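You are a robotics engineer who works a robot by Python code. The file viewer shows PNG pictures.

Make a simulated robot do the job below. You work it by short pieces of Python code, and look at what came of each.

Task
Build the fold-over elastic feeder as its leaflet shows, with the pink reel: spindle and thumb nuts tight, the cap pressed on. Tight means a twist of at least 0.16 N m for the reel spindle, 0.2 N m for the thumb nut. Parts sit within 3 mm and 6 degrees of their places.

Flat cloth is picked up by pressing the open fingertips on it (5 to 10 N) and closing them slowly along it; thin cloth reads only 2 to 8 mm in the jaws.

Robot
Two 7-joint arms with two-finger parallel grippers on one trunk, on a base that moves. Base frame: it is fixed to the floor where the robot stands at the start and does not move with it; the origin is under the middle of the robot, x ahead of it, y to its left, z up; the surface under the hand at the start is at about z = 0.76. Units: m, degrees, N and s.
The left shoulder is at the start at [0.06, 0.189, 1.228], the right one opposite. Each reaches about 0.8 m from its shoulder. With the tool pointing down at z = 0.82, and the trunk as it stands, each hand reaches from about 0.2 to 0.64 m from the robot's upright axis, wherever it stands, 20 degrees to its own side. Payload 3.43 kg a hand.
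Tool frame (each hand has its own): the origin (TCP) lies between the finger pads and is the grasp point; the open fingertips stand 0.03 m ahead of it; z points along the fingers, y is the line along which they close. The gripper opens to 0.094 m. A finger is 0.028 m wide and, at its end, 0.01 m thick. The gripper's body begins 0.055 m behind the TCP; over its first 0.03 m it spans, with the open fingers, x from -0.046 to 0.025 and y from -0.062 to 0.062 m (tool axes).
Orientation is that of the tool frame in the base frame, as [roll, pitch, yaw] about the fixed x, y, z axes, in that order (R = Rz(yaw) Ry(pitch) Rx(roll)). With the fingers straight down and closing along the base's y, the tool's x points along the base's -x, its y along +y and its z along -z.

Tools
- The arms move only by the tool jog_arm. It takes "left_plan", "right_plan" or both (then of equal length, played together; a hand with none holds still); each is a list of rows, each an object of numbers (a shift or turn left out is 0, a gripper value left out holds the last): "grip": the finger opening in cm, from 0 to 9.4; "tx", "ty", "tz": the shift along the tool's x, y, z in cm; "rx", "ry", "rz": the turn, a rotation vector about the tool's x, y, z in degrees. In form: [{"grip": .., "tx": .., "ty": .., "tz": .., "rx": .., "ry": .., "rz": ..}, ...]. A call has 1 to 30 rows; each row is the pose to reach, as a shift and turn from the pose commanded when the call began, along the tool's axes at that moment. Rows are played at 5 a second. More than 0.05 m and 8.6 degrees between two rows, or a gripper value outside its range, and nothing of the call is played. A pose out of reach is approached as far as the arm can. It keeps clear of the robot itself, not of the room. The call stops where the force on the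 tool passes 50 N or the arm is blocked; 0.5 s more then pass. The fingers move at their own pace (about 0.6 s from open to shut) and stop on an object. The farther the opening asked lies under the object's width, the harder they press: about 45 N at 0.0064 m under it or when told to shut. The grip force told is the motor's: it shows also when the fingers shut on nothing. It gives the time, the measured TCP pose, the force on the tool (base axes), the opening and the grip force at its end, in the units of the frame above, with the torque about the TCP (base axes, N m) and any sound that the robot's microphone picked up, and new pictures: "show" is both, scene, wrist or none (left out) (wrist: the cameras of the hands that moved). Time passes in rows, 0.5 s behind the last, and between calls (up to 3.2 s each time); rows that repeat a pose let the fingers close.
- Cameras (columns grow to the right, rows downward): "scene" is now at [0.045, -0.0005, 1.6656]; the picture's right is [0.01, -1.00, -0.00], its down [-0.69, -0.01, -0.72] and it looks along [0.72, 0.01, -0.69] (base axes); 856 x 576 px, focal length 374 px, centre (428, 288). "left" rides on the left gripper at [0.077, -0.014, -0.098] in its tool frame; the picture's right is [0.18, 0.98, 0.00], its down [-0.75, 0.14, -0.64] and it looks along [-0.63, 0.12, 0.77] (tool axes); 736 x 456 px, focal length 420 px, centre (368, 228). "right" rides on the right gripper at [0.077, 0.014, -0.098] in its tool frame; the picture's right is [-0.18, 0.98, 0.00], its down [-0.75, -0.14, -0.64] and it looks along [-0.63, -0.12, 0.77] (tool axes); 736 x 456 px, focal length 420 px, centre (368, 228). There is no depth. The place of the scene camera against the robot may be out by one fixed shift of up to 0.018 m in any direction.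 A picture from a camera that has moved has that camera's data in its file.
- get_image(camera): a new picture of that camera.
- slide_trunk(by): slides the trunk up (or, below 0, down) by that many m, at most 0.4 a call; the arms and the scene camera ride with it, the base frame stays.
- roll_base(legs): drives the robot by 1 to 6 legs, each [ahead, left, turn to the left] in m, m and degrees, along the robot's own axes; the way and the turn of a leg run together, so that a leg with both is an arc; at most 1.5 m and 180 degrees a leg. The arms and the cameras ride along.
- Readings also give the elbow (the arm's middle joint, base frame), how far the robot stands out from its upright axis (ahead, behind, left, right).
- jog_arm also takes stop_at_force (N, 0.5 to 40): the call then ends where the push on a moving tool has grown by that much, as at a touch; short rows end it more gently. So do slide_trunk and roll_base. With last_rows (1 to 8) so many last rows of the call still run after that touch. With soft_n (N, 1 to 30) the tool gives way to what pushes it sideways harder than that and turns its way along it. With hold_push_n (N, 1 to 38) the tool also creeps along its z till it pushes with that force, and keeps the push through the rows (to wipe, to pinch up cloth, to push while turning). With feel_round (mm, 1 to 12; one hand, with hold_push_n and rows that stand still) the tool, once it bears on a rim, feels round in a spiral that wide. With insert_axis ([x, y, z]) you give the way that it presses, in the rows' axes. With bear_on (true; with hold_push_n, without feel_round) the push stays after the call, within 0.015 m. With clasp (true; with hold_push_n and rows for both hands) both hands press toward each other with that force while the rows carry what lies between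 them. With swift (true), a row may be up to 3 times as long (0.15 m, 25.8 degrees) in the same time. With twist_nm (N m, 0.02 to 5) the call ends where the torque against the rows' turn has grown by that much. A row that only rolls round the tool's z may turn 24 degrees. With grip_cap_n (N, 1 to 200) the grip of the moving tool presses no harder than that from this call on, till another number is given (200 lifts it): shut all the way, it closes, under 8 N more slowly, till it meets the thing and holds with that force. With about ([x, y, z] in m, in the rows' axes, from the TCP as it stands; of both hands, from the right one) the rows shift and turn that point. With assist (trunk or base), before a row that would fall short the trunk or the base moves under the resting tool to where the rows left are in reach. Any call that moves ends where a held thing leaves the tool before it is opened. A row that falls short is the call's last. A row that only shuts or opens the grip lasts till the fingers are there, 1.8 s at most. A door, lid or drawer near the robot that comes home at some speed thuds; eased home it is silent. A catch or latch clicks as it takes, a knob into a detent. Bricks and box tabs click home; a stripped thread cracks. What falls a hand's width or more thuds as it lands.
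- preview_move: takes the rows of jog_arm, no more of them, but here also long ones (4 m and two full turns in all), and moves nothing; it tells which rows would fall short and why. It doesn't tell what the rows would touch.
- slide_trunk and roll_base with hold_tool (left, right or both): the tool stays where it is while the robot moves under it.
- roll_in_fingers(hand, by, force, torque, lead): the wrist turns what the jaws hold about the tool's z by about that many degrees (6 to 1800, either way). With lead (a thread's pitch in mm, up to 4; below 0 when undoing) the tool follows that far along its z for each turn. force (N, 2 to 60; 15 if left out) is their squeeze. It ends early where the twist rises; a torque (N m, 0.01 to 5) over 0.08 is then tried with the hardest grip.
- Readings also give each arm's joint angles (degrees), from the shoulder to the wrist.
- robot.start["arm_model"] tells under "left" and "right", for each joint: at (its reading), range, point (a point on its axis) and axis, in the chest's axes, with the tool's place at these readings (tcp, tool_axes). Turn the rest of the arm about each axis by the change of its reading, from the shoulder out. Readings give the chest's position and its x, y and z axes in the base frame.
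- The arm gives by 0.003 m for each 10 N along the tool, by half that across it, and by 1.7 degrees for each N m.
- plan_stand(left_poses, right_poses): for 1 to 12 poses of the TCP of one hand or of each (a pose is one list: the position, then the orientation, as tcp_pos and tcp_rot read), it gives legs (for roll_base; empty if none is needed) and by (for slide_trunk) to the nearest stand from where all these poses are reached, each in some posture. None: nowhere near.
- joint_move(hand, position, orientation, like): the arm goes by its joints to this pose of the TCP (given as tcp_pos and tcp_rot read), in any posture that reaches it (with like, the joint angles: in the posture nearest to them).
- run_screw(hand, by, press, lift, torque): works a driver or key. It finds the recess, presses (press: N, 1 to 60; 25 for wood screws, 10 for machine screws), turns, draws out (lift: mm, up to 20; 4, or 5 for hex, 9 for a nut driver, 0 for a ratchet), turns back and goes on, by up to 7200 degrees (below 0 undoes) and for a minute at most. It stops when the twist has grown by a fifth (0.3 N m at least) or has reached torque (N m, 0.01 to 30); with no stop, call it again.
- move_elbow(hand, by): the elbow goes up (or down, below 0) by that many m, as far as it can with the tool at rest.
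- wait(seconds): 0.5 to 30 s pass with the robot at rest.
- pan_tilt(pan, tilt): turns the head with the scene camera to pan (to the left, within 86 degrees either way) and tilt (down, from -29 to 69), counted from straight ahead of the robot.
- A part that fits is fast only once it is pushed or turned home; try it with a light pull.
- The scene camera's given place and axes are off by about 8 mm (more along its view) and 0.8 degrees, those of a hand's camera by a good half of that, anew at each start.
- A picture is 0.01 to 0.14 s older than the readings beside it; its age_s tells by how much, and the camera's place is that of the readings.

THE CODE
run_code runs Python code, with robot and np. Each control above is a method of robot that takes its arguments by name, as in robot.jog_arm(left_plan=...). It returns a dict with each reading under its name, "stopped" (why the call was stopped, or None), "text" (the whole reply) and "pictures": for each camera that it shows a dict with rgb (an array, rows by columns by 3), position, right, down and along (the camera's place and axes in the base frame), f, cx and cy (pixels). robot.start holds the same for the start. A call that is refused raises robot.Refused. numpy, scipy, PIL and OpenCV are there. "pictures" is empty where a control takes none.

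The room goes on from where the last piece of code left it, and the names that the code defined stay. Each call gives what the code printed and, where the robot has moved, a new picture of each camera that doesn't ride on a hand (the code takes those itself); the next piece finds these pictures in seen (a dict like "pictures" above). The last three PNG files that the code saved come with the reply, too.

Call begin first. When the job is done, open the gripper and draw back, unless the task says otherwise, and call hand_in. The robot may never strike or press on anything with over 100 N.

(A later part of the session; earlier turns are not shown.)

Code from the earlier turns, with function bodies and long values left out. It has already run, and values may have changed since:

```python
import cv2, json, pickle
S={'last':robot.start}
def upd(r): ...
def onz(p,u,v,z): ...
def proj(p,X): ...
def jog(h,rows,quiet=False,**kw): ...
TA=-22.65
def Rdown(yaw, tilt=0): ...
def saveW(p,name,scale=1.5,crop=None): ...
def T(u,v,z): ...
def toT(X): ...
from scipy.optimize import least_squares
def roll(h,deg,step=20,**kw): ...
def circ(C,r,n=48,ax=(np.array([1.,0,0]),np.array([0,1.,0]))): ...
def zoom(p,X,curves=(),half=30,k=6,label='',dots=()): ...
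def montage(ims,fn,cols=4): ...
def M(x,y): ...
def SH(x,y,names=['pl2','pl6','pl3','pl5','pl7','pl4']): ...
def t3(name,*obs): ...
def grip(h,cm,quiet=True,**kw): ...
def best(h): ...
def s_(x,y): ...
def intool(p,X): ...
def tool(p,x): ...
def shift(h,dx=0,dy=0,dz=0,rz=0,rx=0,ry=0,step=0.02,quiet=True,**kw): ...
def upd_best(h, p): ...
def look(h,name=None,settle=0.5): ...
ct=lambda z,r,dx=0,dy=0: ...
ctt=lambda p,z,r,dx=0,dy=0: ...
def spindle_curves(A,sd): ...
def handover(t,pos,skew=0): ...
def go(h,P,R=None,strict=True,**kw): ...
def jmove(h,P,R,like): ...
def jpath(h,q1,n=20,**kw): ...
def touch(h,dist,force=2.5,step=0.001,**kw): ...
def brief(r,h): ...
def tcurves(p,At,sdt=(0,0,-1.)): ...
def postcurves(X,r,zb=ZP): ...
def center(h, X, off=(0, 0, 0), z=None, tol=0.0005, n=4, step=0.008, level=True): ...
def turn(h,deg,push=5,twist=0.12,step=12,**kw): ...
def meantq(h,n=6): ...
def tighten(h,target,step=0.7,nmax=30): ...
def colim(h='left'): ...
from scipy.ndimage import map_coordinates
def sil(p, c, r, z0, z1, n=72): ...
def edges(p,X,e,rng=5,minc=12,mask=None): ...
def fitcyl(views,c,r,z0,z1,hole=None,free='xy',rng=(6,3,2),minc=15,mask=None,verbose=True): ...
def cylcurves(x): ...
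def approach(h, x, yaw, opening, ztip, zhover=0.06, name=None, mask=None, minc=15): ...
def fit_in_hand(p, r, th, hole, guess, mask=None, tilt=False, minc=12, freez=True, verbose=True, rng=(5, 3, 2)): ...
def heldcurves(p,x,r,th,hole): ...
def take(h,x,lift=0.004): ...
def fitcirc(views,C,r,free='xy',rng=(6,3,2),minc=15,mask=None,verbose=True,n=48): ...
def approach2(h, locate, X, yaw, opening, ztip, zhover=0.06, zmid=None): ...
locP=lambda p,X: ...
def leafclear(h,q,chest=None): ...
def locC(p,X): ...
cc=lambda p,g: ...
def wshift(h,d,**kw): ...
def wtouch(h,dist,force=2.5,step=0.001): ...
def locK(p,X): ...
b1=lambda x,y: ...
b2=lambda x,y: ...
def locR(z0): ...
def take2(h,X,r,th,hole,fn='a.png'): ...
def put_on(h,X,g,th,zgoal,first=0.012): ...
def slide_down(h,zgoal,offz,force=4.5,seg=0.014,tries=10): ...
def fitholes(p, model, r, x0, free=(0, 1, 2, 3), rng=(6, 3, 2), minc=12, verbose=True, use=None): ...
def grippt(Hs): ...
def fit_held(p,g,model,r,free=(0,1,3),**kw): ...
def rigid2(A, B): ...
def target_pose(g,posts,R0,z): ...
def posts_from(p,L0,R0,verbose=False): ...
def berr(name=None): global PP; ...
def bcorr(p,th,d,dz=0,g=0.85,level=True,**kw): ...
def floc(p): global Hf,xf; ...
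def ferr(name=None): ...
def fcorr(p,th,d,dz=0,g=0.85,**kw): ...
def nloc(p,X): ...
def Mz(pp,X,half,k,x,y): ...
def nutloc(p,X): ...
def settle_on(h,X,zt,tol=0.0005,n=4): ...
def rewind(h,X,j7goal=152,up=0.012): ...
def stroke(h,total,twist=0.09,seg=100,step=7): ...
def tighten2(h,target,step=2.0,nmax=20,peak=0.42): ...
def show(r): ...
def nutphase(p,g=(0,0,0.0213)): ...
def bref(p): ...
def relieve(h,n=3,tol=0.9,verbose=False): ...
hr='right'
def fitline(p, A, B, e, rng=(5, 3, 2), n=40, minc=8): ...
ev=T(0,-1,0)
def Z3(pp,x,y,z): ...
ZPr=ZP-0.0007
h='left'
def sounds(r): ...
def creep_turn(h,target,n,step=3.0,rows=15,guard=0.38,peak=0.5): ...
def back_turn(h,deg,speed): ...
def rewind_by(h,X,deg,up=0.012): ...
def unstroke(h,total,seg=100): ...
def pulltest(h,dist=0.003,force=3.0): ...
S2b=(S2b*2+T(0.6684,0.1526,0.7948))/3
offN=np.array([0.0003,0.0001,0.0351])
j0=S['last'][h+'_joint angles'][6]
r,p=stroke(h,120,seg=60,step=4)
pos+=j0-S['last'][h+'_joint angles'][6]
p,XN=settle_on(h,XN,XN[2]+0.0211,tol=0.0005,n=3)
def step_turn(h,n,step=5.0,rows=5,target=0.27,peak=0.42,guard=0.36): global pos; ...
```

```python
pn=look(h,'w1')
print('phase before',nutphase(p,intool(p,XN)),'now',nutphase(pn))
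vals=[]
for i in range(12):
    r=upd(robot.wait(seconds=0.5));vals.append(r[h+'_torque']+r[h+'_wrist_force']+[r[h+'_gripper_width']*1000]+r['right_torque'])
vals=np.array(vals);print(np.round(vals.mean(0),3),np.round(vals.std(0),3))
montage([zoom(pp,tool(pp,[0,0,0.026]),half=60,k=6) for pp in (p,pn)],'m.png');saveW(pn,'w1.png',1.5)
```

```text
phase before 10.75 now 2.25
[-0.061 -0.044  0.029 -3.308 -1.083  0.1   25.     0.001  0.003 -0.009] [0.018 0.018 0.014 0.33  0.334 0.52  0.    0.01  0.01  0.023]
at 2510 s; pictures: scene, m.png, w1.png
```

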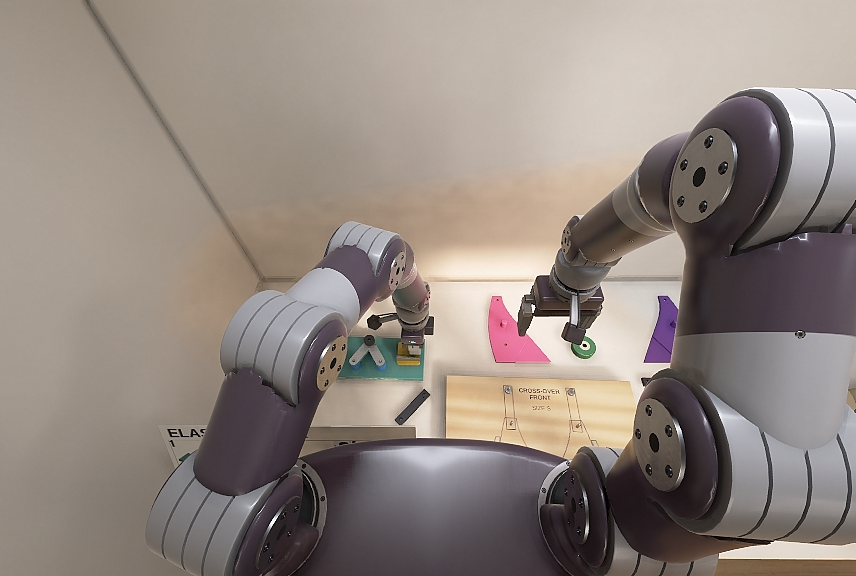

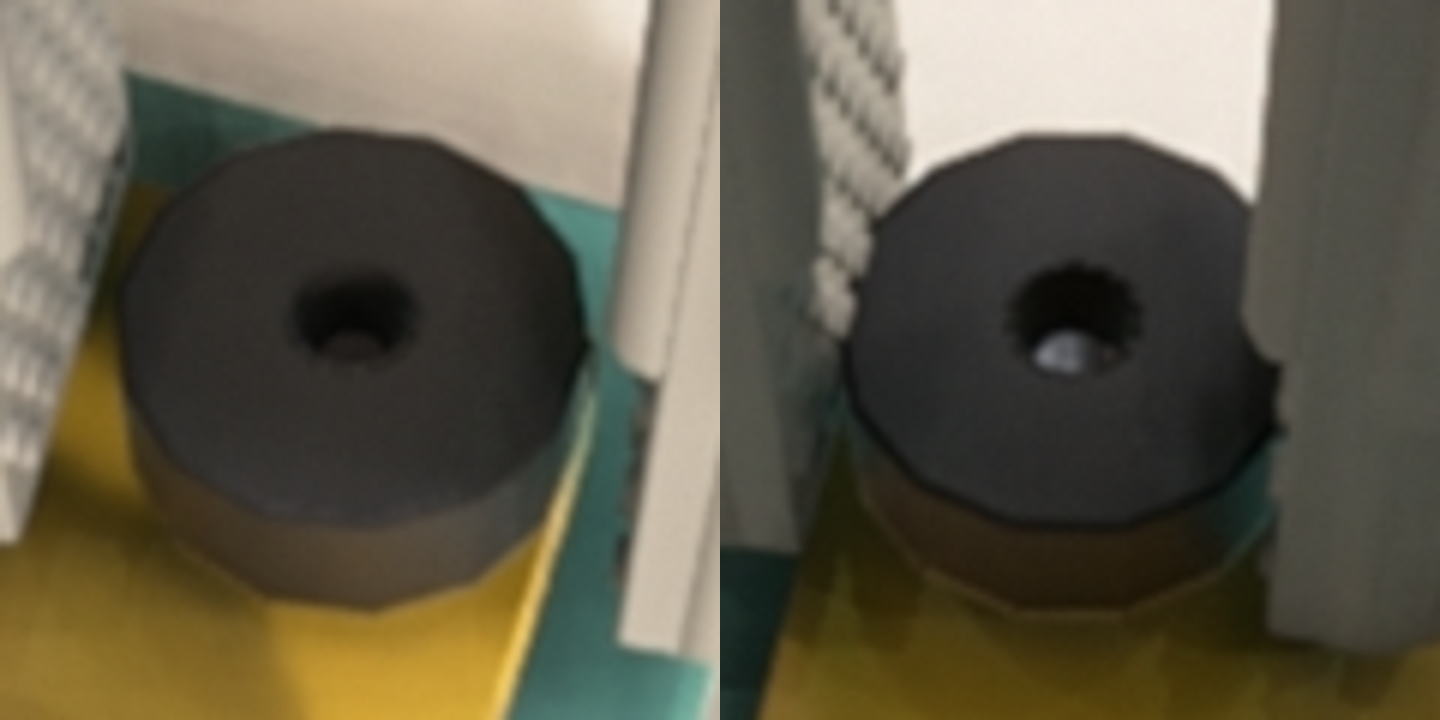

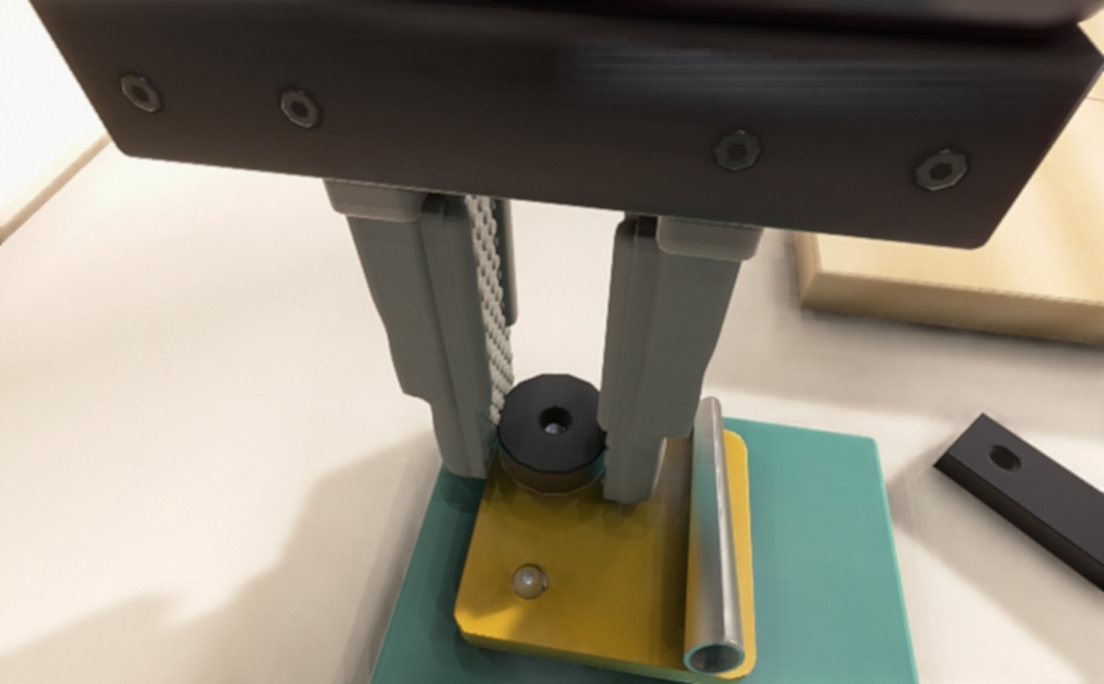

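```python
def probe(deg,rows,guard):
    global pos
    t0,_=meantq(h,3);j0=S['last'][h+'_joint angles'][6]
    r=upd(robot.jog_arm(left_plan=[dict(rz=deg*(k+1)/rows) for k in range(rows)],twist_nm=guard));a=r[h+'_torque'][2]
    upd(robot.wait(seconds=1.0));t,f=meantq(h,3);d=j0-S['last'][h+'_joint angles'][6];pos+=d
    print('deg',deg,'v',abs(deg)/rows*5,'guard',guard,'| start',round(t0[2],2),'end',a,'rest',round(t[2],3),'moved',round(d,1),'pos',round(pos,1),S['last'][h+'_gripper_width'],'STOP' if r['stopped'] else '-',sounds(r))
    return r
pos-=8.5
probe(-10,2,0.28);probe(10,2,0.28)
pn=look(h);print('phase',nutphase(pn))
```

```text
deg -10 v 25.0 guard 0.28 | start 0.04 end -0.1 rest -0.023 moved -9.8 pos 1431.0 0.025 - []
deg 10 v 25.0 guard 0.28 | start -0.01 end 0.15 rest 0.033 moved 9.9 pos 1440.9 0.025 - []
phase 2.25
at 2520 s; pictures: scene
```

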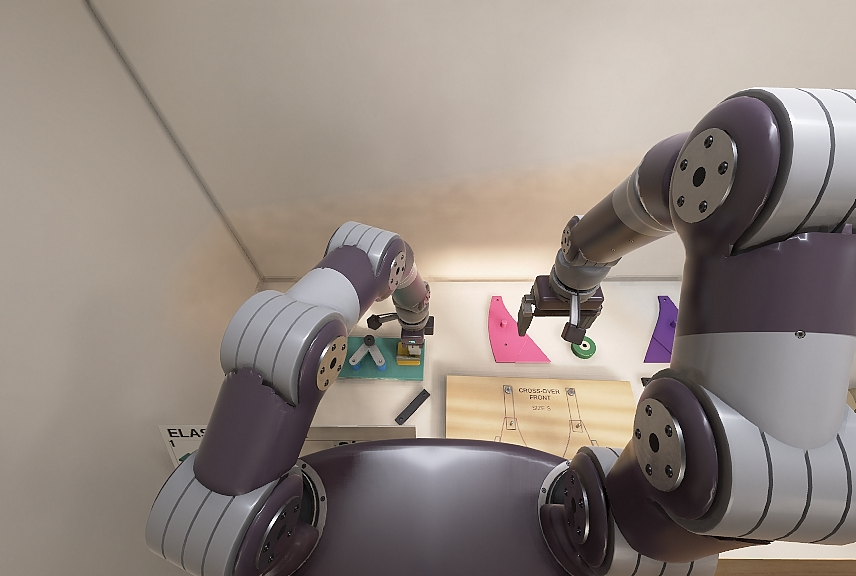

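```python
probe(-30,6,0.24);probe(30,6,0.24)
probe(-(pos-1411),6,0.17);probe(1441-pos,6,0.17)
pn=look(h);print('phase',nutphase(pn))
```

```text
deg -30 v 25.0 guard 0.24 | start 0.05 end -0.08 rest -0.013 moved -29.8 pos 1411.1 0.025 - []
deg 30 v 25.0 guard 0.24 | start -0.03 end 0.13 rest 0.09 moved 29.7 pos 1440.8 0.025 - []
deg -29.800000000000637 v 24.83333333333386 guard 0.17 | start 0.05 end -0.06 rest -0.033 moved -29.4 pos 1411.4 0.025 - []
deg 29.599999999999454 v 24.66666666666621 guard 0.17 | start -0.02 end 0.13 rest 0.033 moved 29.1 pos 1440.5 0.025 - []
phase 2.25
at 2546 s; pictures: scene
```

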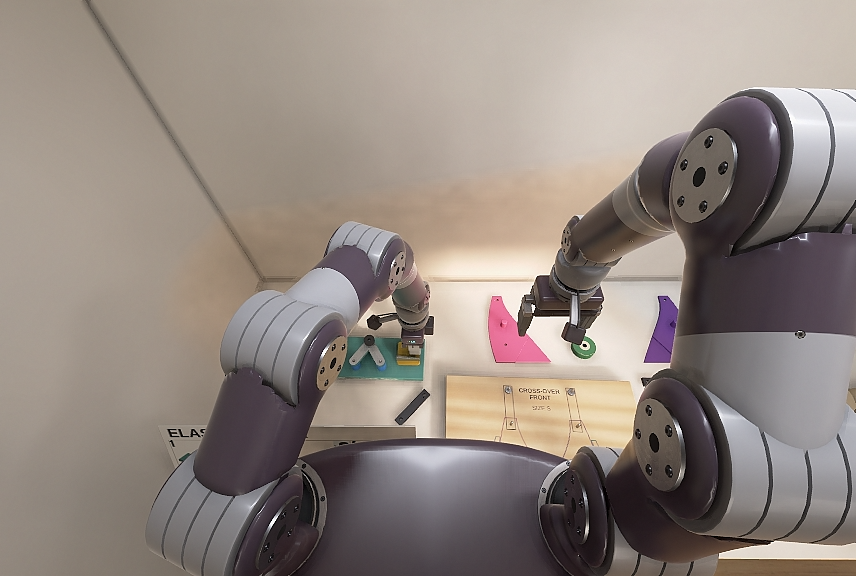

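```python
XN[2]=0.7978
p,XN=rewind_by(h,XN,-210)
ph0=nutphase(p,intool(p,XN));print('phase',ph0)
grip(h,2.75);grip(h,0,quiet=False,grip_cap_n=200);relieve(h,2,1.5,True)
def step_turn(h,n,step=5.0,rows=5,target=0.27,peak=0.5,guard=0.42,rest=1.5):
    global pos
    for i in range(n):
        j0=S['last'][h+'_joint angles'][6]
        r=upd(robot.jog_arm(left_plan=[dict(rz=step*(k+1)/rows) for k in range(rows)],twist_nm=guard));a=r[h+'_torque'][2];snd=sounds(r)
        w=upd(robot.wait(seconds=rest));snd+=sounds(w)
        t,f=meantq(h,4);pos+=j0-S['last'][h+'_joint angles'][6]
        pp=look(h)
        print(round(pos,1),'j7',S['last'][h+'_joint angles'][6],'end',a,'rest',np.round(t,3),S['last'][h+'_gripper_width'],np.round(f,1),'ph',round(nutphase(pp),1),snd,'STOP' if r['stopped'] else '')
        if r['stopped'] or snd or t[2]>target or a>peak: return True
        if np.hypot(*f[:2])>3.5: relieve(h,2,2.5)
    return False
done=step_turn(h,4,15,15) or step_turn(h,4,10,25) or step_turn(h,6,6,30)
```

```text
off [-0.8   0.76] dz 12.3 tilt [0.01 0.13] nut [0.6675 0.1525 0.7978]
  off [-0.03  0.05] dz 0.0 tilt [0.03 0.16] nut [0.6679 0.153  0.7978]
phase 7.0
l t 2555.0 T [0.6677, 0.153, 0.8191] rot [-180.0, 0.2, -84.7] F [1.4, -1.6, 2.6] Tq [0.01, 0.04, -0.01] w 0.0249 gf 44.8 j7 138.8  
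  F [ 0.69 -1.48  2.09] Tq [-0.04  -0.055  0.035]
  F [1.83 0.28 0.05] Tq [-0.015  0.     0.05 ]
1455.4 j7 123.9 end 0.18 rest [-0.06 -0.04  0.06] 0.0249 [-3.5 -0.4  2.6] ph 7.8 [] 
1469.9 j7 109.4 end 0.18 rest [-0.032 -0.04   0.062] 0.0252 [-1.9  2.3 -0.1] ph 7.5 [] 
1485.4 j7 93.8 end 0.19 rest [-0.105 -0.04   0.055] 0.0247 [-0.4 -1.7  0.9] ph 9.5 [] 
1502.1 j7 77.1 end 0.29 rest [-0.275  0.008  0.062] 0.0246 [-0.9 -1.2  0.2] ph 11.0 [] 
1511.3 j7 67.9 end 0.12 rest [-0.038  0.03   0.012] 0.0246 [-0.1 -2.3  0.1] ph 11.0 [] 
1519.7 j7 59.4 end 0.22 rest [ 0.245 -0.052  0.1  ] 0.0246 [-0.6 -2.5  1.9] ph 12.8 [] 
1529.4 j7 49.7 end 0.35 rest [-0.033  0.008  0.105] 0.0246 [-0.1 -1.9  0.1] ph 10.2 [] 
1539.5 j7 39.6 end 0.43 rest [-0.038 -0.005  0.09 ] 0.0246 [-0.2 -2.   0. ] ph 9.8 [] 
1545.9 j7 33.2 end 0.28 rest [-0.025  0.     0.098] 0.0246 [-0.2 -2.1  0.4] ph 11.5 [] 
1551.8 j7 27.3 end 0.22 rest [-0.015 -0.02   0.108] 0.0246 [-0.4 -2.2  0.3] ph 10.5 [] 
1558.2 j7 20.8 end 0.3 rest [-0.02  -0.005  0.095] 0.0246 [-0.2 -2.1  0.1] ph 11.2 [] 
1563.5 j7 15.5 end 0.2 rest [-0.055 -0.042  0.118] 0.0246 [-0.5 -2.   0. ] ph 10.8 [] 
1569.5 j7 9.5 end 0.24 rest [ 0.003 -0.022  0.158] 0.0246 [-3.  -1.6  0.2] ph 11.0 [] 
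1576.0 j7 3.0 end 0.35 rest [-0.042 -0.015  0.153] 0.0248 [-0.3 -2.   0.1] ph 10.8 []
at 2713 s; pictures: scene
```

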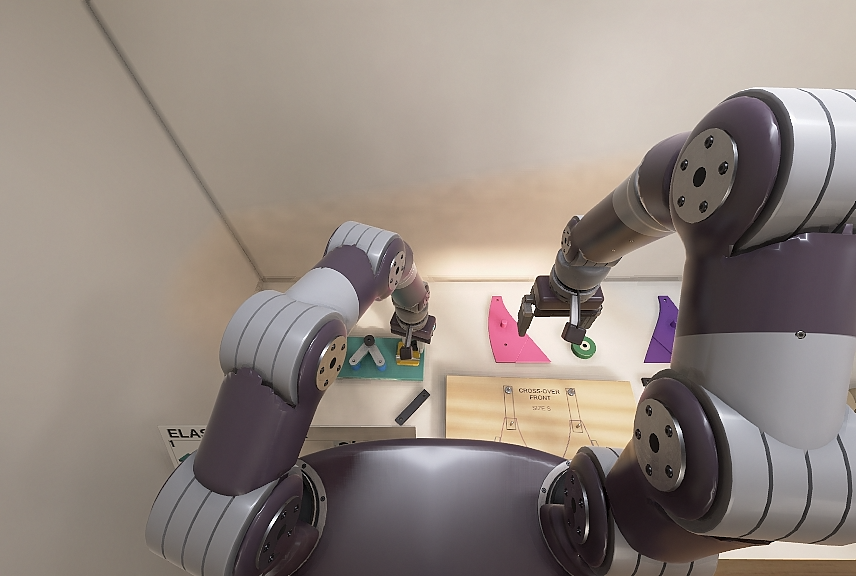

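```python
done=step_turn(h,10,4,30,target=0.27,peak=0.55,guard=0.42,rest=2.5)
p=look(h,'w2');saveW(p,'w2.png',1.5)
```

```text
1579.9 j7 -1.1 end 0.38 rest [-0.078 -0.03   0.11 ] 0.0248 [-0.5 -2.   0.1] ph 10.8 [] 
1583.9 j7 -5.1 end 0.21 rest [ 0.02 -0.07  0.12] 0.0248 [-0.6 -2.  -0.1] ph 10.5 [] 
1587.5 j7 -8.7 end 0.2 rest [0.012 0.018 0.138] 0.0247 [-0.5 -2.3  0.4] ph 10.5 [] 
1591.2 j7 -12.3 end 0.2 rest [ 0.012 -0.032  0.088] 0.0249 [-0.4 -2.1  0.4] ph 10.5 [] 
1595.9 j7 -16.9 end 0.41 rest [-0.078  0.047  0.072] 0.0245 [-0.5 -2.2  0.6] ph 10.8 [] 
1599.7 j7 -20.7 end 0.33 rest [-0.03  -0.132  0.135] 0.0248 [-3.8 -1.3  0.5] ph 10.5 [] 
1603.8 j7 -24.4 end 0.39 rest [ 0.023 -0.03   0.103] 0.0248 [1.4 1.6 0.7] ph 11.0 [] 
1604.3 j7 -24.9 end 0.11 rest [ 0.035 -0.155  0.175] 0.0244 [1.2 1.  0.8] ph 11.0 [] STOP
at 2815 s; pictures: scene, w2.png
```

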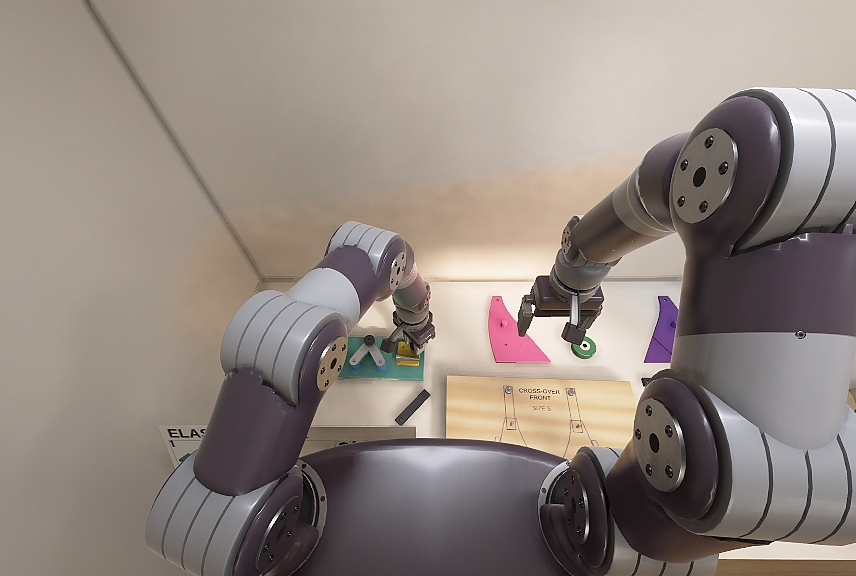

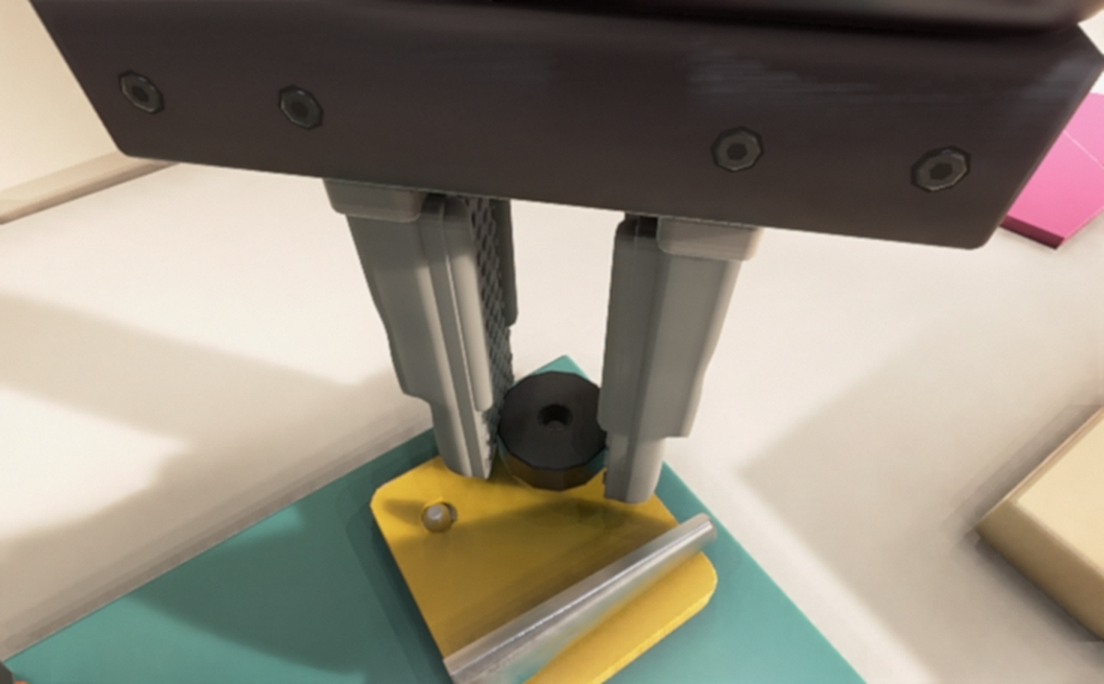

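```python
def sample(n=16):
    vals=[]
    for i in range(n):
        r=upd(robot.wait(seconds=0.5));vals.append(r[h+'_torque']+r[h+'_wrist_force']+[r[h+'_gripper_width']*1000,r[h+'_grasp_force'],r[h+'_joint angles'][6]])
        if sounds(r): print(sounds(r))
    vals=np.array(vals);print('mean',np.round(vals.mean(0),3));print('std ',np.round(vals.std(0),3));return vals
v=sample();print(v[:,2],v[:,6])
```

```text
mean [ -0.004  -0.047   0.17    1.106   1.144   0.756  24.4    44.906 -25.025]
std  [0.059 0.156 0.045 1.613 0.414 1.159 0.    0.254 0.115]
[0.2  0.22 0.11 0.22 0.13 0.21 0.1  0.09 0.21 0.15 0.23 0.2  0.19 0.15 0.13 0.18] [24.4 24.4 24.4 24.4 24.4 24.4 24.4 24.4 24.4 24.4 24.4 24.4 24.4 24.4 24.4 24.4]
at 2823 s; pictures: scene
```

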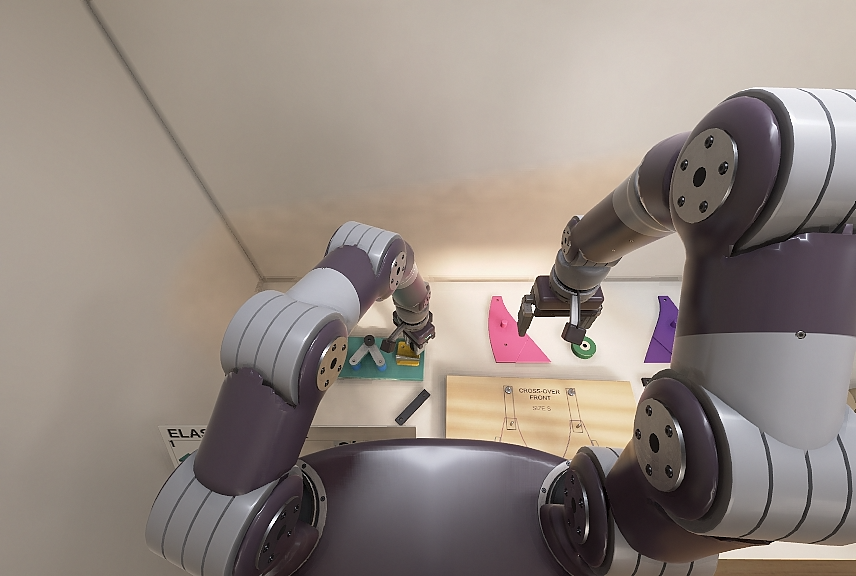

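```python
go(hr,T(0.65,-0.06,0.98),Rdown(TA+45),grip=9,quiet=True)
go(hr,T(0.66,-0.04,0.91),Rdown(TA+85),quiet=True)
go(hr,T(0.66,-0.02,0.88),Rdown(TA+85,22),step=0.015,astep=3,quiet=True)
go(hr,T(0.66,0.0,0.832),Rdown(TA+85,45),step=0.012,astep=3,stop_at_force=5)
print(S['last']['right_joint angles'])
upd(robot.wait(seconds=1.5))
sa=[look(hr,None,0.5) for i in range(3)];saveW(sa[0],'side2.png',1.5)
print(toT(sa[0]['position']))
montage([zoom(sa[0],T(0.655,0.153,0.788),half=70,k=10)],'m.png')
```

```text
r t 2832.0 T [0.6588, -0.0004, 0.8326] rot [179.9, 45.4, -117.9] F [0.0, 0.0, -0.1] Tq [0.0, 0.0, 0.02] w 0.0899 gf 0.0 j7 -159.1  
[10.2, 58.1, 55.0, 51.2, 70.7, 48.7, -159.1]
[ 0.6347 -0.126   0.8458]
at 2835 s; pictures: scene, side2.png, m.png
```

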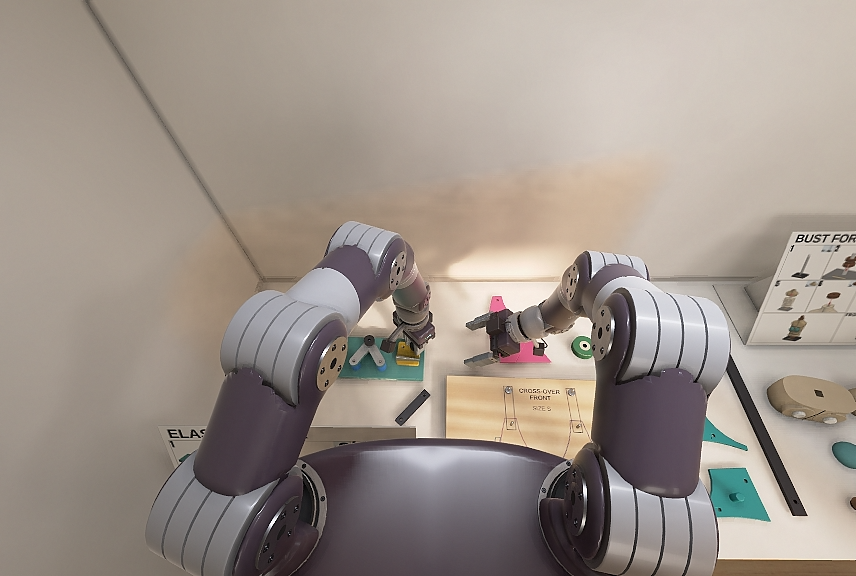

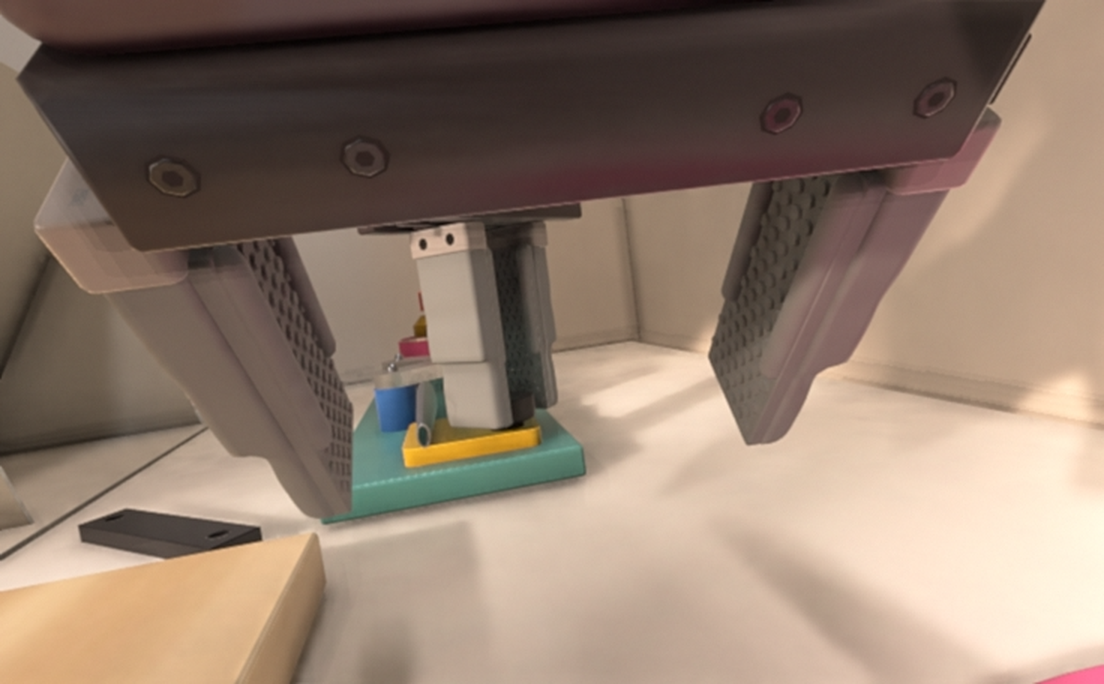

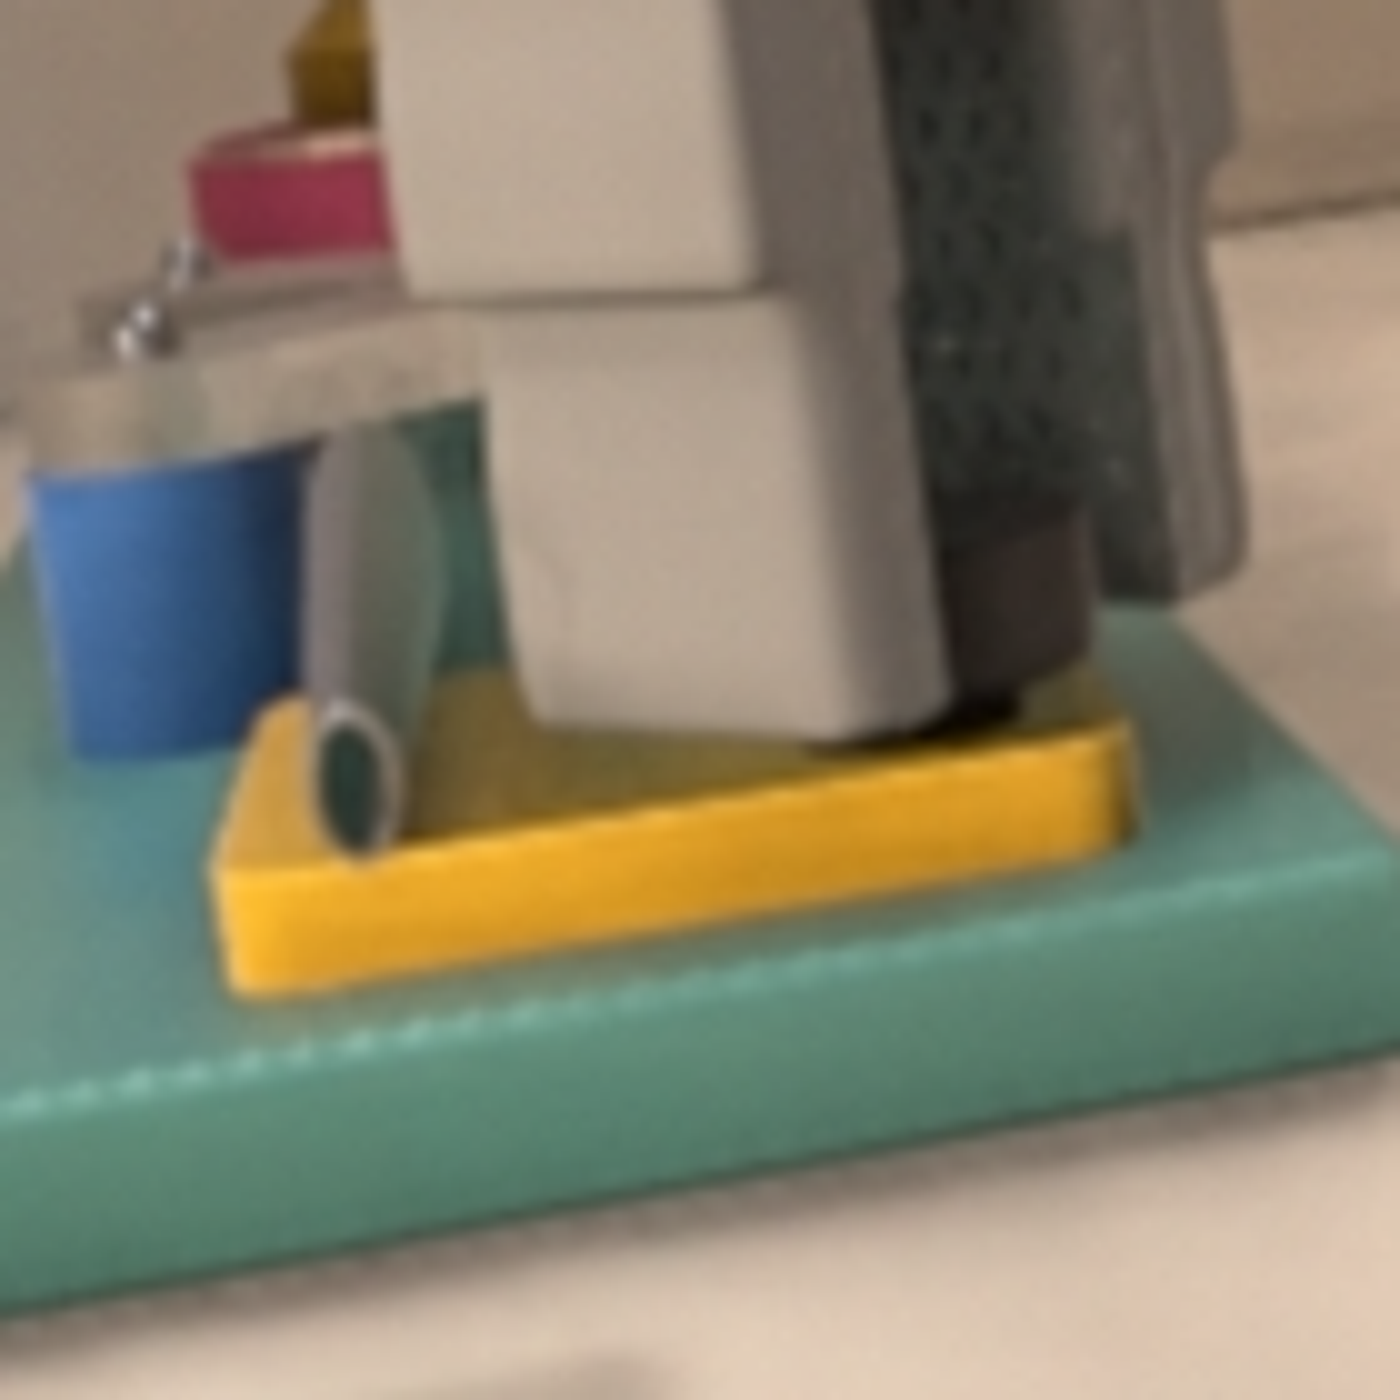

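```python
L0={nm:(Z3(sa[0],*a,z),Z3(sa[0],*b,z)) for nm,a,b,z in (('plate',(300,1066),(1200,892),ZPr),('fbot',(320,988),(1040,860),ZPr),('ftop',(440,846),(760,787),ZPr+0.008))}
def sidemeas(pp,label=''):
    o={}
    for nm,(A,B) in L0.items():
        A2,B2,n,m=fitline(pp,A,B,ev,rng=(3,2,2));o[nm]=(toT(A2),toT(B2))
    def vat(nm,u):
        A,B=o[nm];return A[1]+(B[1]-A[1])*(u-A[0])/(B[0]-A[0])
    g=[[1000*(vat(nm,u)-vat('plate',u)) for u in (0.632,0.678)] for nm in ('fbot','ftop')]
    print(label,'gap mm bottom',np.round(g[0],2),'top',np.round(g[1],2),'plate v',round(vat('plate',0.655),4));return g
for s in sa: sidemeas(s,'pos %d'%pos)
def back(deg,speed,guard=0.6):
    global pos
    left=abs(deg)
    while left>0.5:
        a=min(left,speed*6);rows=int(np.ceil(a/(speed*0.2)));j0=S['last'][h+'_joint angles'][6]
        r=upd(robot.jog_arm(left_plan=[dict(rz=-a*(k+1)/rows) for k in range(rows)],twist_nm=guard));upd(robot.wait(seconds=0.5))
        pos+=j0-S['last'][h+'_joint angles'][6];left-=a
        print(round(pos),r[h+'_torque'],r[h+'_gripper_width'],sounds(r),'STOP' if r['stopped'] else '')
        if r['stopped']: return False
    return True
ok=back(24,1.0,0.7)
sidemeas(look(hr),'pos %d'%pos)
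if ok: back(36,2.0,0.7);sidemeas(look(hr),'pos %d'%pos);v=sample(8)
```

```text
pos 1604 gap mm bottom [11.04 10.35] top [10.93  9.45] plate v 0.1294
pos 1604 gap mm bottom [11.13 10.36] top [10.96  9.49] plate v 0.1293
pos 1604 gap mm bottom [11.15 10.22] top [10.96  9.53] plate v 0.1294
1599 [0.06, -0.06, -0.29] 0.0244 [] 
1593 [0.03, 0.02, -0.28] 0.0244 [] 
1588 [0.0, 0.01, -0.22] 0.0244 [] 
1582 [-0.21, 0.03, -0.28] 0.0244 [] 
pos 1581 gap mm bottom [10.24 10.89] top [10.07 10.08] plate v 0.1294
1570 [-0.38, 0.11, -0.25] 0.025 [] 
1558 [-0.01, 0.03, -0.29] 0.025 [] 
1545 [-0.13, -0.04, -0.28] 0.0251 [] 
pos 1545 gap mm bottom [ 8.61 11.36] top [ 8.41 11.37] plate v 0.1294
mean [ 0.059 -0.038 -0.03   0.987  1.962  0.912 25.    45.225 34.262]
std  [0.184 0.057 0.039 0.884 1.599 1.179 0.    0.268 0.07 ]
at 2892 s; pictures: scene
```

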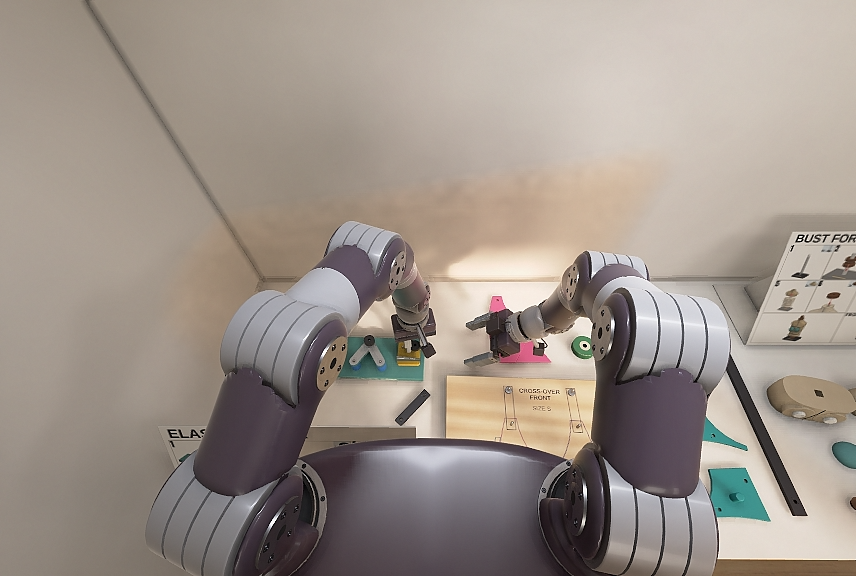

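```python
for d_,sp in ((36,3),(48,4),(48,4)):
    ok=back(d_,sp,0.7);sidemeas(look(hr),'pos %d'%pos);v=sample(6)
    if not ok: break
```

```text
1526 [0.1, 0.1, -0.2] 0.025 [] 
1509 [-0.03, -0.08, -0.29] 0.025 [] 
pos 1508 gap mm bottom [ 7.78 11.25] top [ 7.66 11.5 ] plate v 0.1297
mean [ 0.125  0.062 -0.035  2.033  1.3    0.117 25.    44.983 70.867]
std  [0.092 0.042 0.024 0.475 0.404 0.524 0.    0.505 0.047]
1485 [0.03, 0.03, -0.17] 0.025 [] 
1461 [0.07, 0.1, -0.14] 0.025 [] 
pos 1461 gap mm bottom [ 8.34 10.58] top [8.44 9.68] plate v 0.1296
mean [  0.068   0.283  -0.043   2.367   1.6    -0.25   25.     44.833 118.5  ]
std  [0.031 0.065 0.034 0.415 0.432 0.369 0.    0.111 0.082]
1438 [0.02, 0.21, -0.14] 0.025 [] 
1415 [0.01, 0.18, -0.1] 0.025 [] 
pos 1414 gap mm bottom [ 8.57 11.31] top [ 8.58 10.81] plate v 0.1293
mean [  0.042   0.2    -0.038  -0.633   2.483  -0.317  25.     45.05  165.3  ]
std  [0.022 0.019 0.015 0.699 0.601 0.467 0.    0.403 0.   ]
at 2944 s; pictures: scene
```

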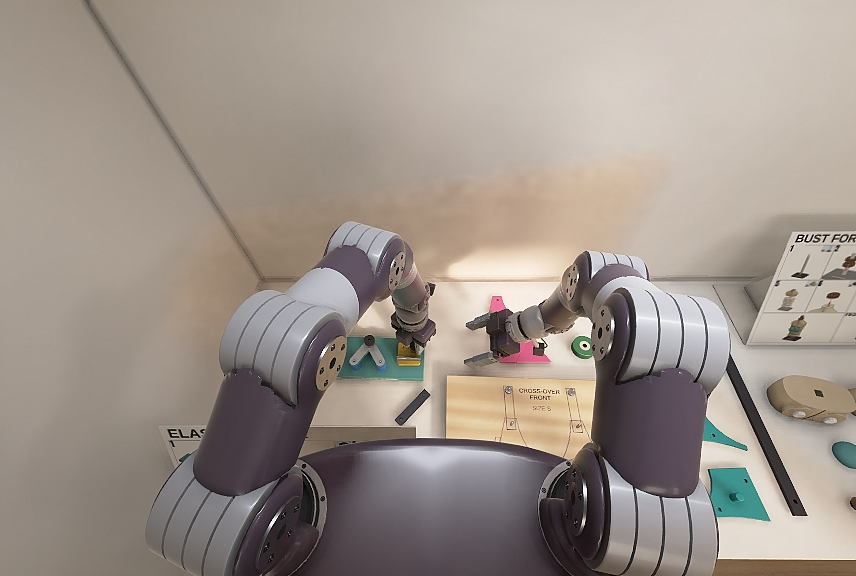

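```python
def nutpic(tag):
    grip(h,3.3);shift(h,dz=-0.03,step=0.005);upd(robot.wait(seconds=1.0))
    pp=[look(hr,None,0.5) for i in range(3)];NP[tag]=pp;sidemeas(pp[0],tag);return pp
def regrip(roll_by=0):
    global XN
    if roll_by: roll(h,roll_by,step=20)
    p=look(h);XN=nutloc(p,XN);o=intool(p,XN);shift(h,o[0]*0.8,o[1]*0.8,p['P'][2]-XN[2]-0.033,step=0.006)
    p,XN=settle_on(h,XN,XN[2]+0.0211,tol=0.0006,n=3);ph=nutphase(p,intool(p,XN))
    grip(h,2.75);grip(h,0,grip_cap_n=200);relieve(h,2,1.5);print('phase',ph,'w',S['last'][h+'_gripper_width'],'j7',S['last'][h+'_joint angles'][6])
NP={}
nutpic('1414')
regrip(185)
j0=S['last'][h+'_joint angles'][6]
for k in range(3):
    jog(h,[dict(rz=-60*(i+1)/20,tz=-0.0167*(i+1)/20) for i in range(20)],quiet=True,twist_nm=0.3);relieve(h,2,2.0)
pos+=j0-S['last'][h+'_joint angles'][6];print(pos)
nutpic('1234')
montage([zoom(NP[k][0],T(0.668,0.153,0.79),half=35,k=10) for k in ('1414','1234')],'m.png')
```

```text
1414 gap mm bottom [ 8.06 10.72] top [ 7.95 10.7 ] plate v 0.1296
  off [ 0.19 -0.36] dz 11.1 tilt [ 0.44 -0.15] nut [0.6691 0.1526 0.7978]
  off [-0.15  0.03] dz 0.8 tilt [-0.02  0.15] nut [0.6693 0.1515 0.7978]
phase 11.25 w 0.0246 j7 -20.9
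1233.4000000000008
1234 gap mm bottom [ 8.51 11.15] top [ 8.46 11.13] plate v 0.1298
at 2983 s; pictures: scene, m.png
```

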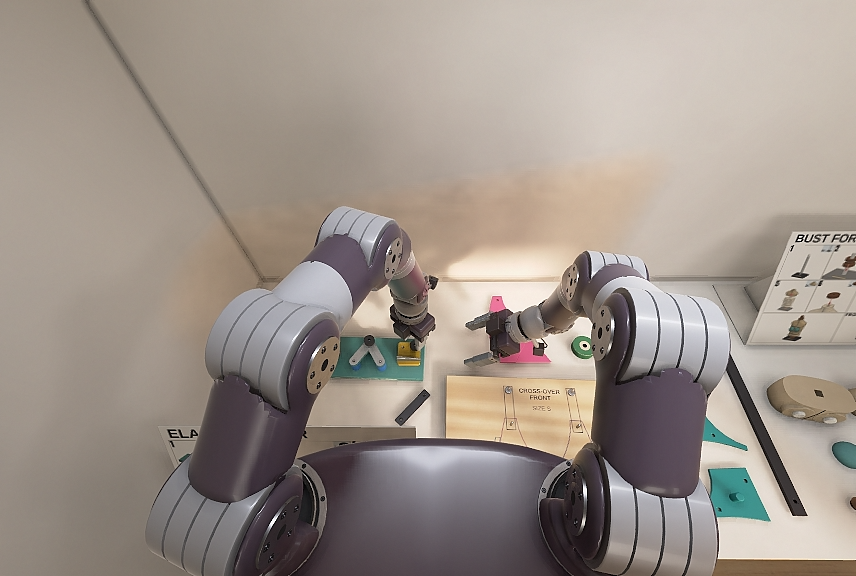

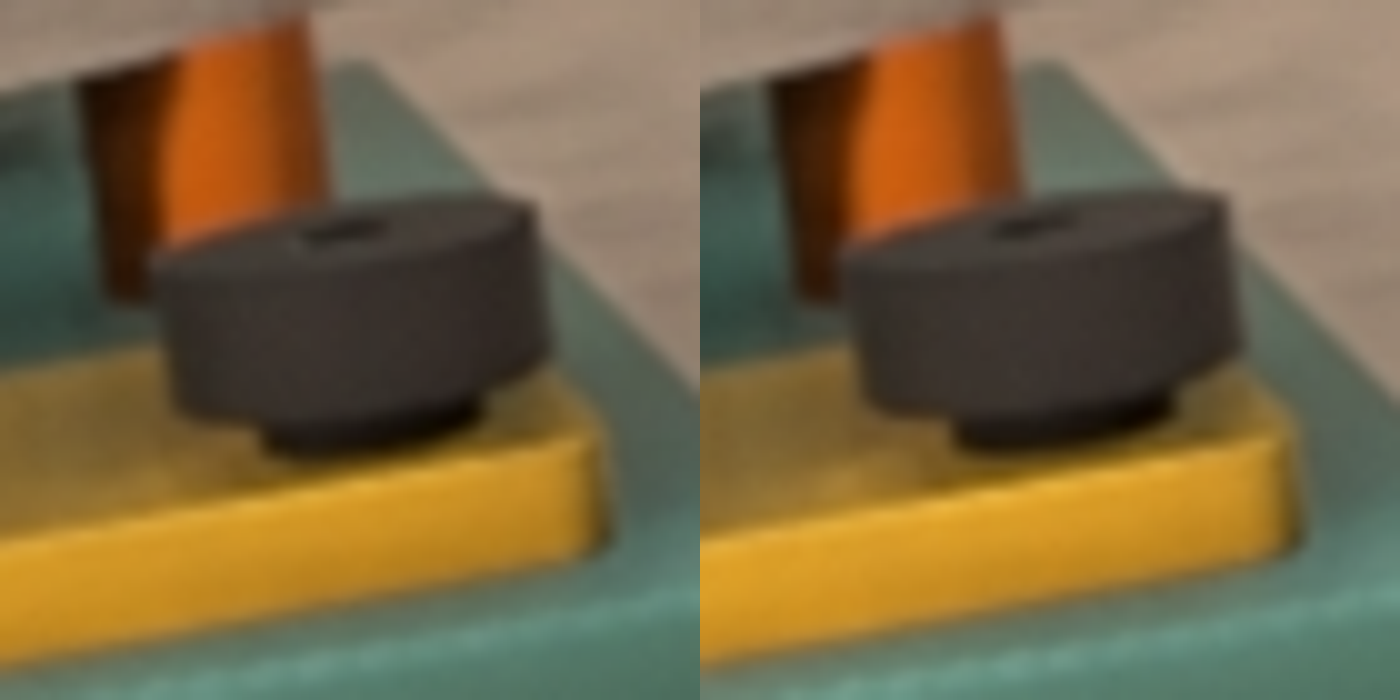

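```python
def nutz(pp):
    A,B,n,m=fitline(pp,*L0['plate'],ev,rng=(3,2,2));A=toT(A);B=toT(B);vp=A[1]+(B[1]-A[1])*(0.668-A[0])/(B[0]-A[0])
    vv=vp+0.022;x=np.array([0.668,0.798,0.788,0.784]);res=[]
    a=np.linspace(-1,1,21)
    def pts(x):
        th=a*0.9;c=lambda r,z,s:np.array([T(x[0]+r*np.sin(t),vv+s*r*np.cos(t),z) for t in th]);e=lambda s:np.array([T(np.sin(t),s*np.cos(t),0) for t in th])
        tb=np.r_[np.linspace(-1.25,-0.8,6),np.linspace(0.75,1.2,6)]
        Xb=np.array([T(x[0]+0.0128*np.sin(t),vv-0.0128*np.cos(t),x[2]) for t in tb]);eb=np.array([T(np.sin(t),-np.cos(t),0) for t in tb])
        return np.r_[c(0.0128,x[1],1),Xb,c(0.0075,x[3],-1)],np.r_[e(1),eb,e(-1)]
    x[0]=toT(onz(pp,*proj(pp,T(0.668,vv,0.798)),0.798))[0]
    # lateral centre from the head's sides
    row=[];
    for zz in (0.791,0.793,0.795):
        us=np.linspace(0.648,0.688,161);q=proj(pp,np.array([T(u,vv,zz) for u in us]));val=map_coordinates(pp['rgb'][...,1].astype(float),[q[:,1],q[:,0]],order=1)
        g=np.abs(np.gradient(cv2.GaussianBlur(val[None],(0,0),2)[0]));i1=15+g[15:45].argmax();i2=115+g[115:150].argmax();row.append((us[i1]+us[i2])/2)
    x[0]=np.median(row)
    for rg in (3,2,2):
        X,e=pts(x);q,nn,ok=edges(pp,X,e,rg,8)
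        s=least_squares(lambda y:((proj(pp,pts(np.r_[x[0],y])[0])-q)*nn).sum(1)[ok],x[1:],loss='cauchy',f_scale=0.3,x_scale=0.001);x[1:]=s.x
    return np.r_[x[0],(x[1:]-ZPr)*1000]
for k in NP: print(k,np.round(np.mean([nutz(pp) for pp in NP[k]],0),4),np.round(np.std([nutz(pp) for pp in NP[k]],0),3))
```

```text
1414 [ 0.6684 21.4361 11.6836  7.1491] [0.    0.013 0.011 0.021]
1234 [ 0.6685 21.972  12.2421  7.2475] [0.    0.006 0.013 0.011]
at 2983 s; pictures: none, as the robot has not moved
```

```python
pp=NP['1234'][0]
def colprof(pp,u,v,z0,z1):
    zs=np.arange(z0,z1,0.00005);out=0
    for du in (-0.001,0,0.001):
        q=proj(pp,np.array([T(u+du,v,z) for z in zs]));out=out+np.stack([map_coordinates(pp['rgb'][...,k].astype(float),[q[:,1],q[:,0]],order=3) for k in range(3)],1)
    return zs,out/3
montage([zoom(pp,T(0.670,0.265,0.812),half=28,k=14),zoom(pp,T(0.668,0.153,0.79),half=28,k=14)],'m.png')
from scipy.signal import find_peaks
def edgesz(pps,u,v,z0,z1):
    o=[colprof(p_,u,v,z0,z1) for p_ in pps];zs=o[0][0];pr=np.mean([x[1] for x in o],0)
    g=np.linalg.norm(np.gradient(cv2.GaussianBlur(pr,(1,0),0.001,sigmaY=4),axis=0),axis=1);pk,_=find_peaks(g,height=0.25,distance=15)
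    return [(round((zs[i]-ZPr)*1000,2),round(g[i],1)) for i in pk]
for u in (0.6595,0.6615,0.670,0.679,0.681):
    print('B',u,edgesz(NP['1234'],u,0.2645,0.795,0.828))
for k in NP:
  for u in (0.658,0.668,0.6785):
    print(k,u,edgesz(NP[k],u,0.1515,0.772,0.804))
```

```text
B 0.6595 [(np.float64(20.9), np.float64(4.4)), (np.float64(23.3), np.float64(0.4)), (np.float64(25.15), np.float64(0.4)), (np.float64(29.6), np.float64(1.8)), (np.float64(31.35), np.float64(2.3))]
B 0.6615 [(np.float64(20.85), np.float64(5.5)), (np.float64(23.5), np.float64(0.5)), (np.float64(29.6), np.float64(1.7)), (np.float64(31.4), np.float64(2.0))]
B 0.67 [(np.float64(21.65), np.float64(2.5)), (np.float64(25.35), np.float64(0.3)), (np.float64(29.15), np.float64(0.8)), (np.float64(31.0), np.float64(1.3))]
B 0.679 [(np.float64(22.35), np.float64(1.7)), (np.float64(24.95), np.float64(0.7)), (np.float64(27.25), np.float64(0.5)), (np.float64(29.75), np.float64(2.8)), (np.float64(31.8), np.float64(0.5))]
B 0.681 [(np.float64(22.75), np.float64(1.0)), (np.float64(27.25), np.float64(0.7)), (np.float64(29.6), np.float64(2.7)), (np.float64(31.65), np.float64(0.3))]
1414 0.658 [(np.float64(-3.25), np.float64(3.1)), (np.float64(-0.25), np.float64(0.4)), (np.float64(1.15), np.float64(0.5)), (np.float64(3.6), np.float64(1.2)), (np.float64(4.95), np.float64(4.8)), (np.float64(10.05), np.float64(2.8)), (np.float64(20.5), np.float64(1.0)), (np.float64(22.75), np.float64(3.4)), (np.float64(27.5), np.float64(0.3))]
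1414 0.668 [(np.float64(-3.15), np.float64(2.8)), (np.float64(0.1), np.float64(0.6)), (np.float64(3.55), np.float64(1.4)), (np.float64(5.05), np.float64(6.1)), (np.float64(8.9), np.float64(1.8)), (np.float64(19.35), np.float64(1.0)), (np.float64(21.05), np.float64(2.5)), (np.float64(22.3), np.float64(2.4)), (np.float64(23.45), np.float64(1.6))]
1414 0.6785 [(np.float64(-3.15), np.float64(2.6)), (np.float64(-0.35), np.float64(0.4)), (np.float64(0.6), np.float64(0.4)), (np.float64(4.85), np.float64(4.9)), (np.float64(9.45), np.float64(2.5)), (np.float64(11.0), np.float64(0.4)), (np.float64(19.75), np.float64(1.7)), (np.float64(22.6), np.float64(3.6)), (np.float64(24.95), np.float64(1.1)), (np.float64(27.15), np.float64(0.7))]
1234 0.658 [(np.float64(-3.05), np.float64(3.1)), (np.float64(-0.0), np.float64(0.5)), (np.float64(0.8), np.float64(0.5)), (np.float64(3.75), np.float64(1.3)), (np.float64(5.1), np.float64(4.8)), (np.float64(8.8), np.float64(0.6)), (np.float64(10.75), np.float64(3.0)), (np.float64(21.0), np.float64(1.2)), (np.float64(23.25), np.float64(3.4))]
1234 0.668 [(np.float64(-3.0), np.float64(2.9)), (np.float64(-0.25), np.float64(0.8)), (np.float64(3.75), np.float64(1.5)), (np.float64(5.1), np.float64(6.0)), (np.float64(6.55), np.float64(3.7)), (np.float64(9.55), np.float64(1.7)), (np.float64(20.0), np.float64(1.0)), (np.float64(21.55), np.float64(2.3)), (np.float64(22.8), np.float64(2.5))]
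1234 0.6785 [(np.float64(-2.95), np.float64(2.7)), (np.float64(-0.0), np.float64(0.5)), (np.float64(5.05), np.float64(4.9)), (np.float64(10.05), np.float64(2.8)), (np.float64(11.5), np.float64(0.4)), (np.float64(20.35), np.float64(1.8)), (np.float64(23.0), np.float64(4.1)), (np.float64(27.3), np.float64(0.8))]
at 2983 s; pictures: m.png
```

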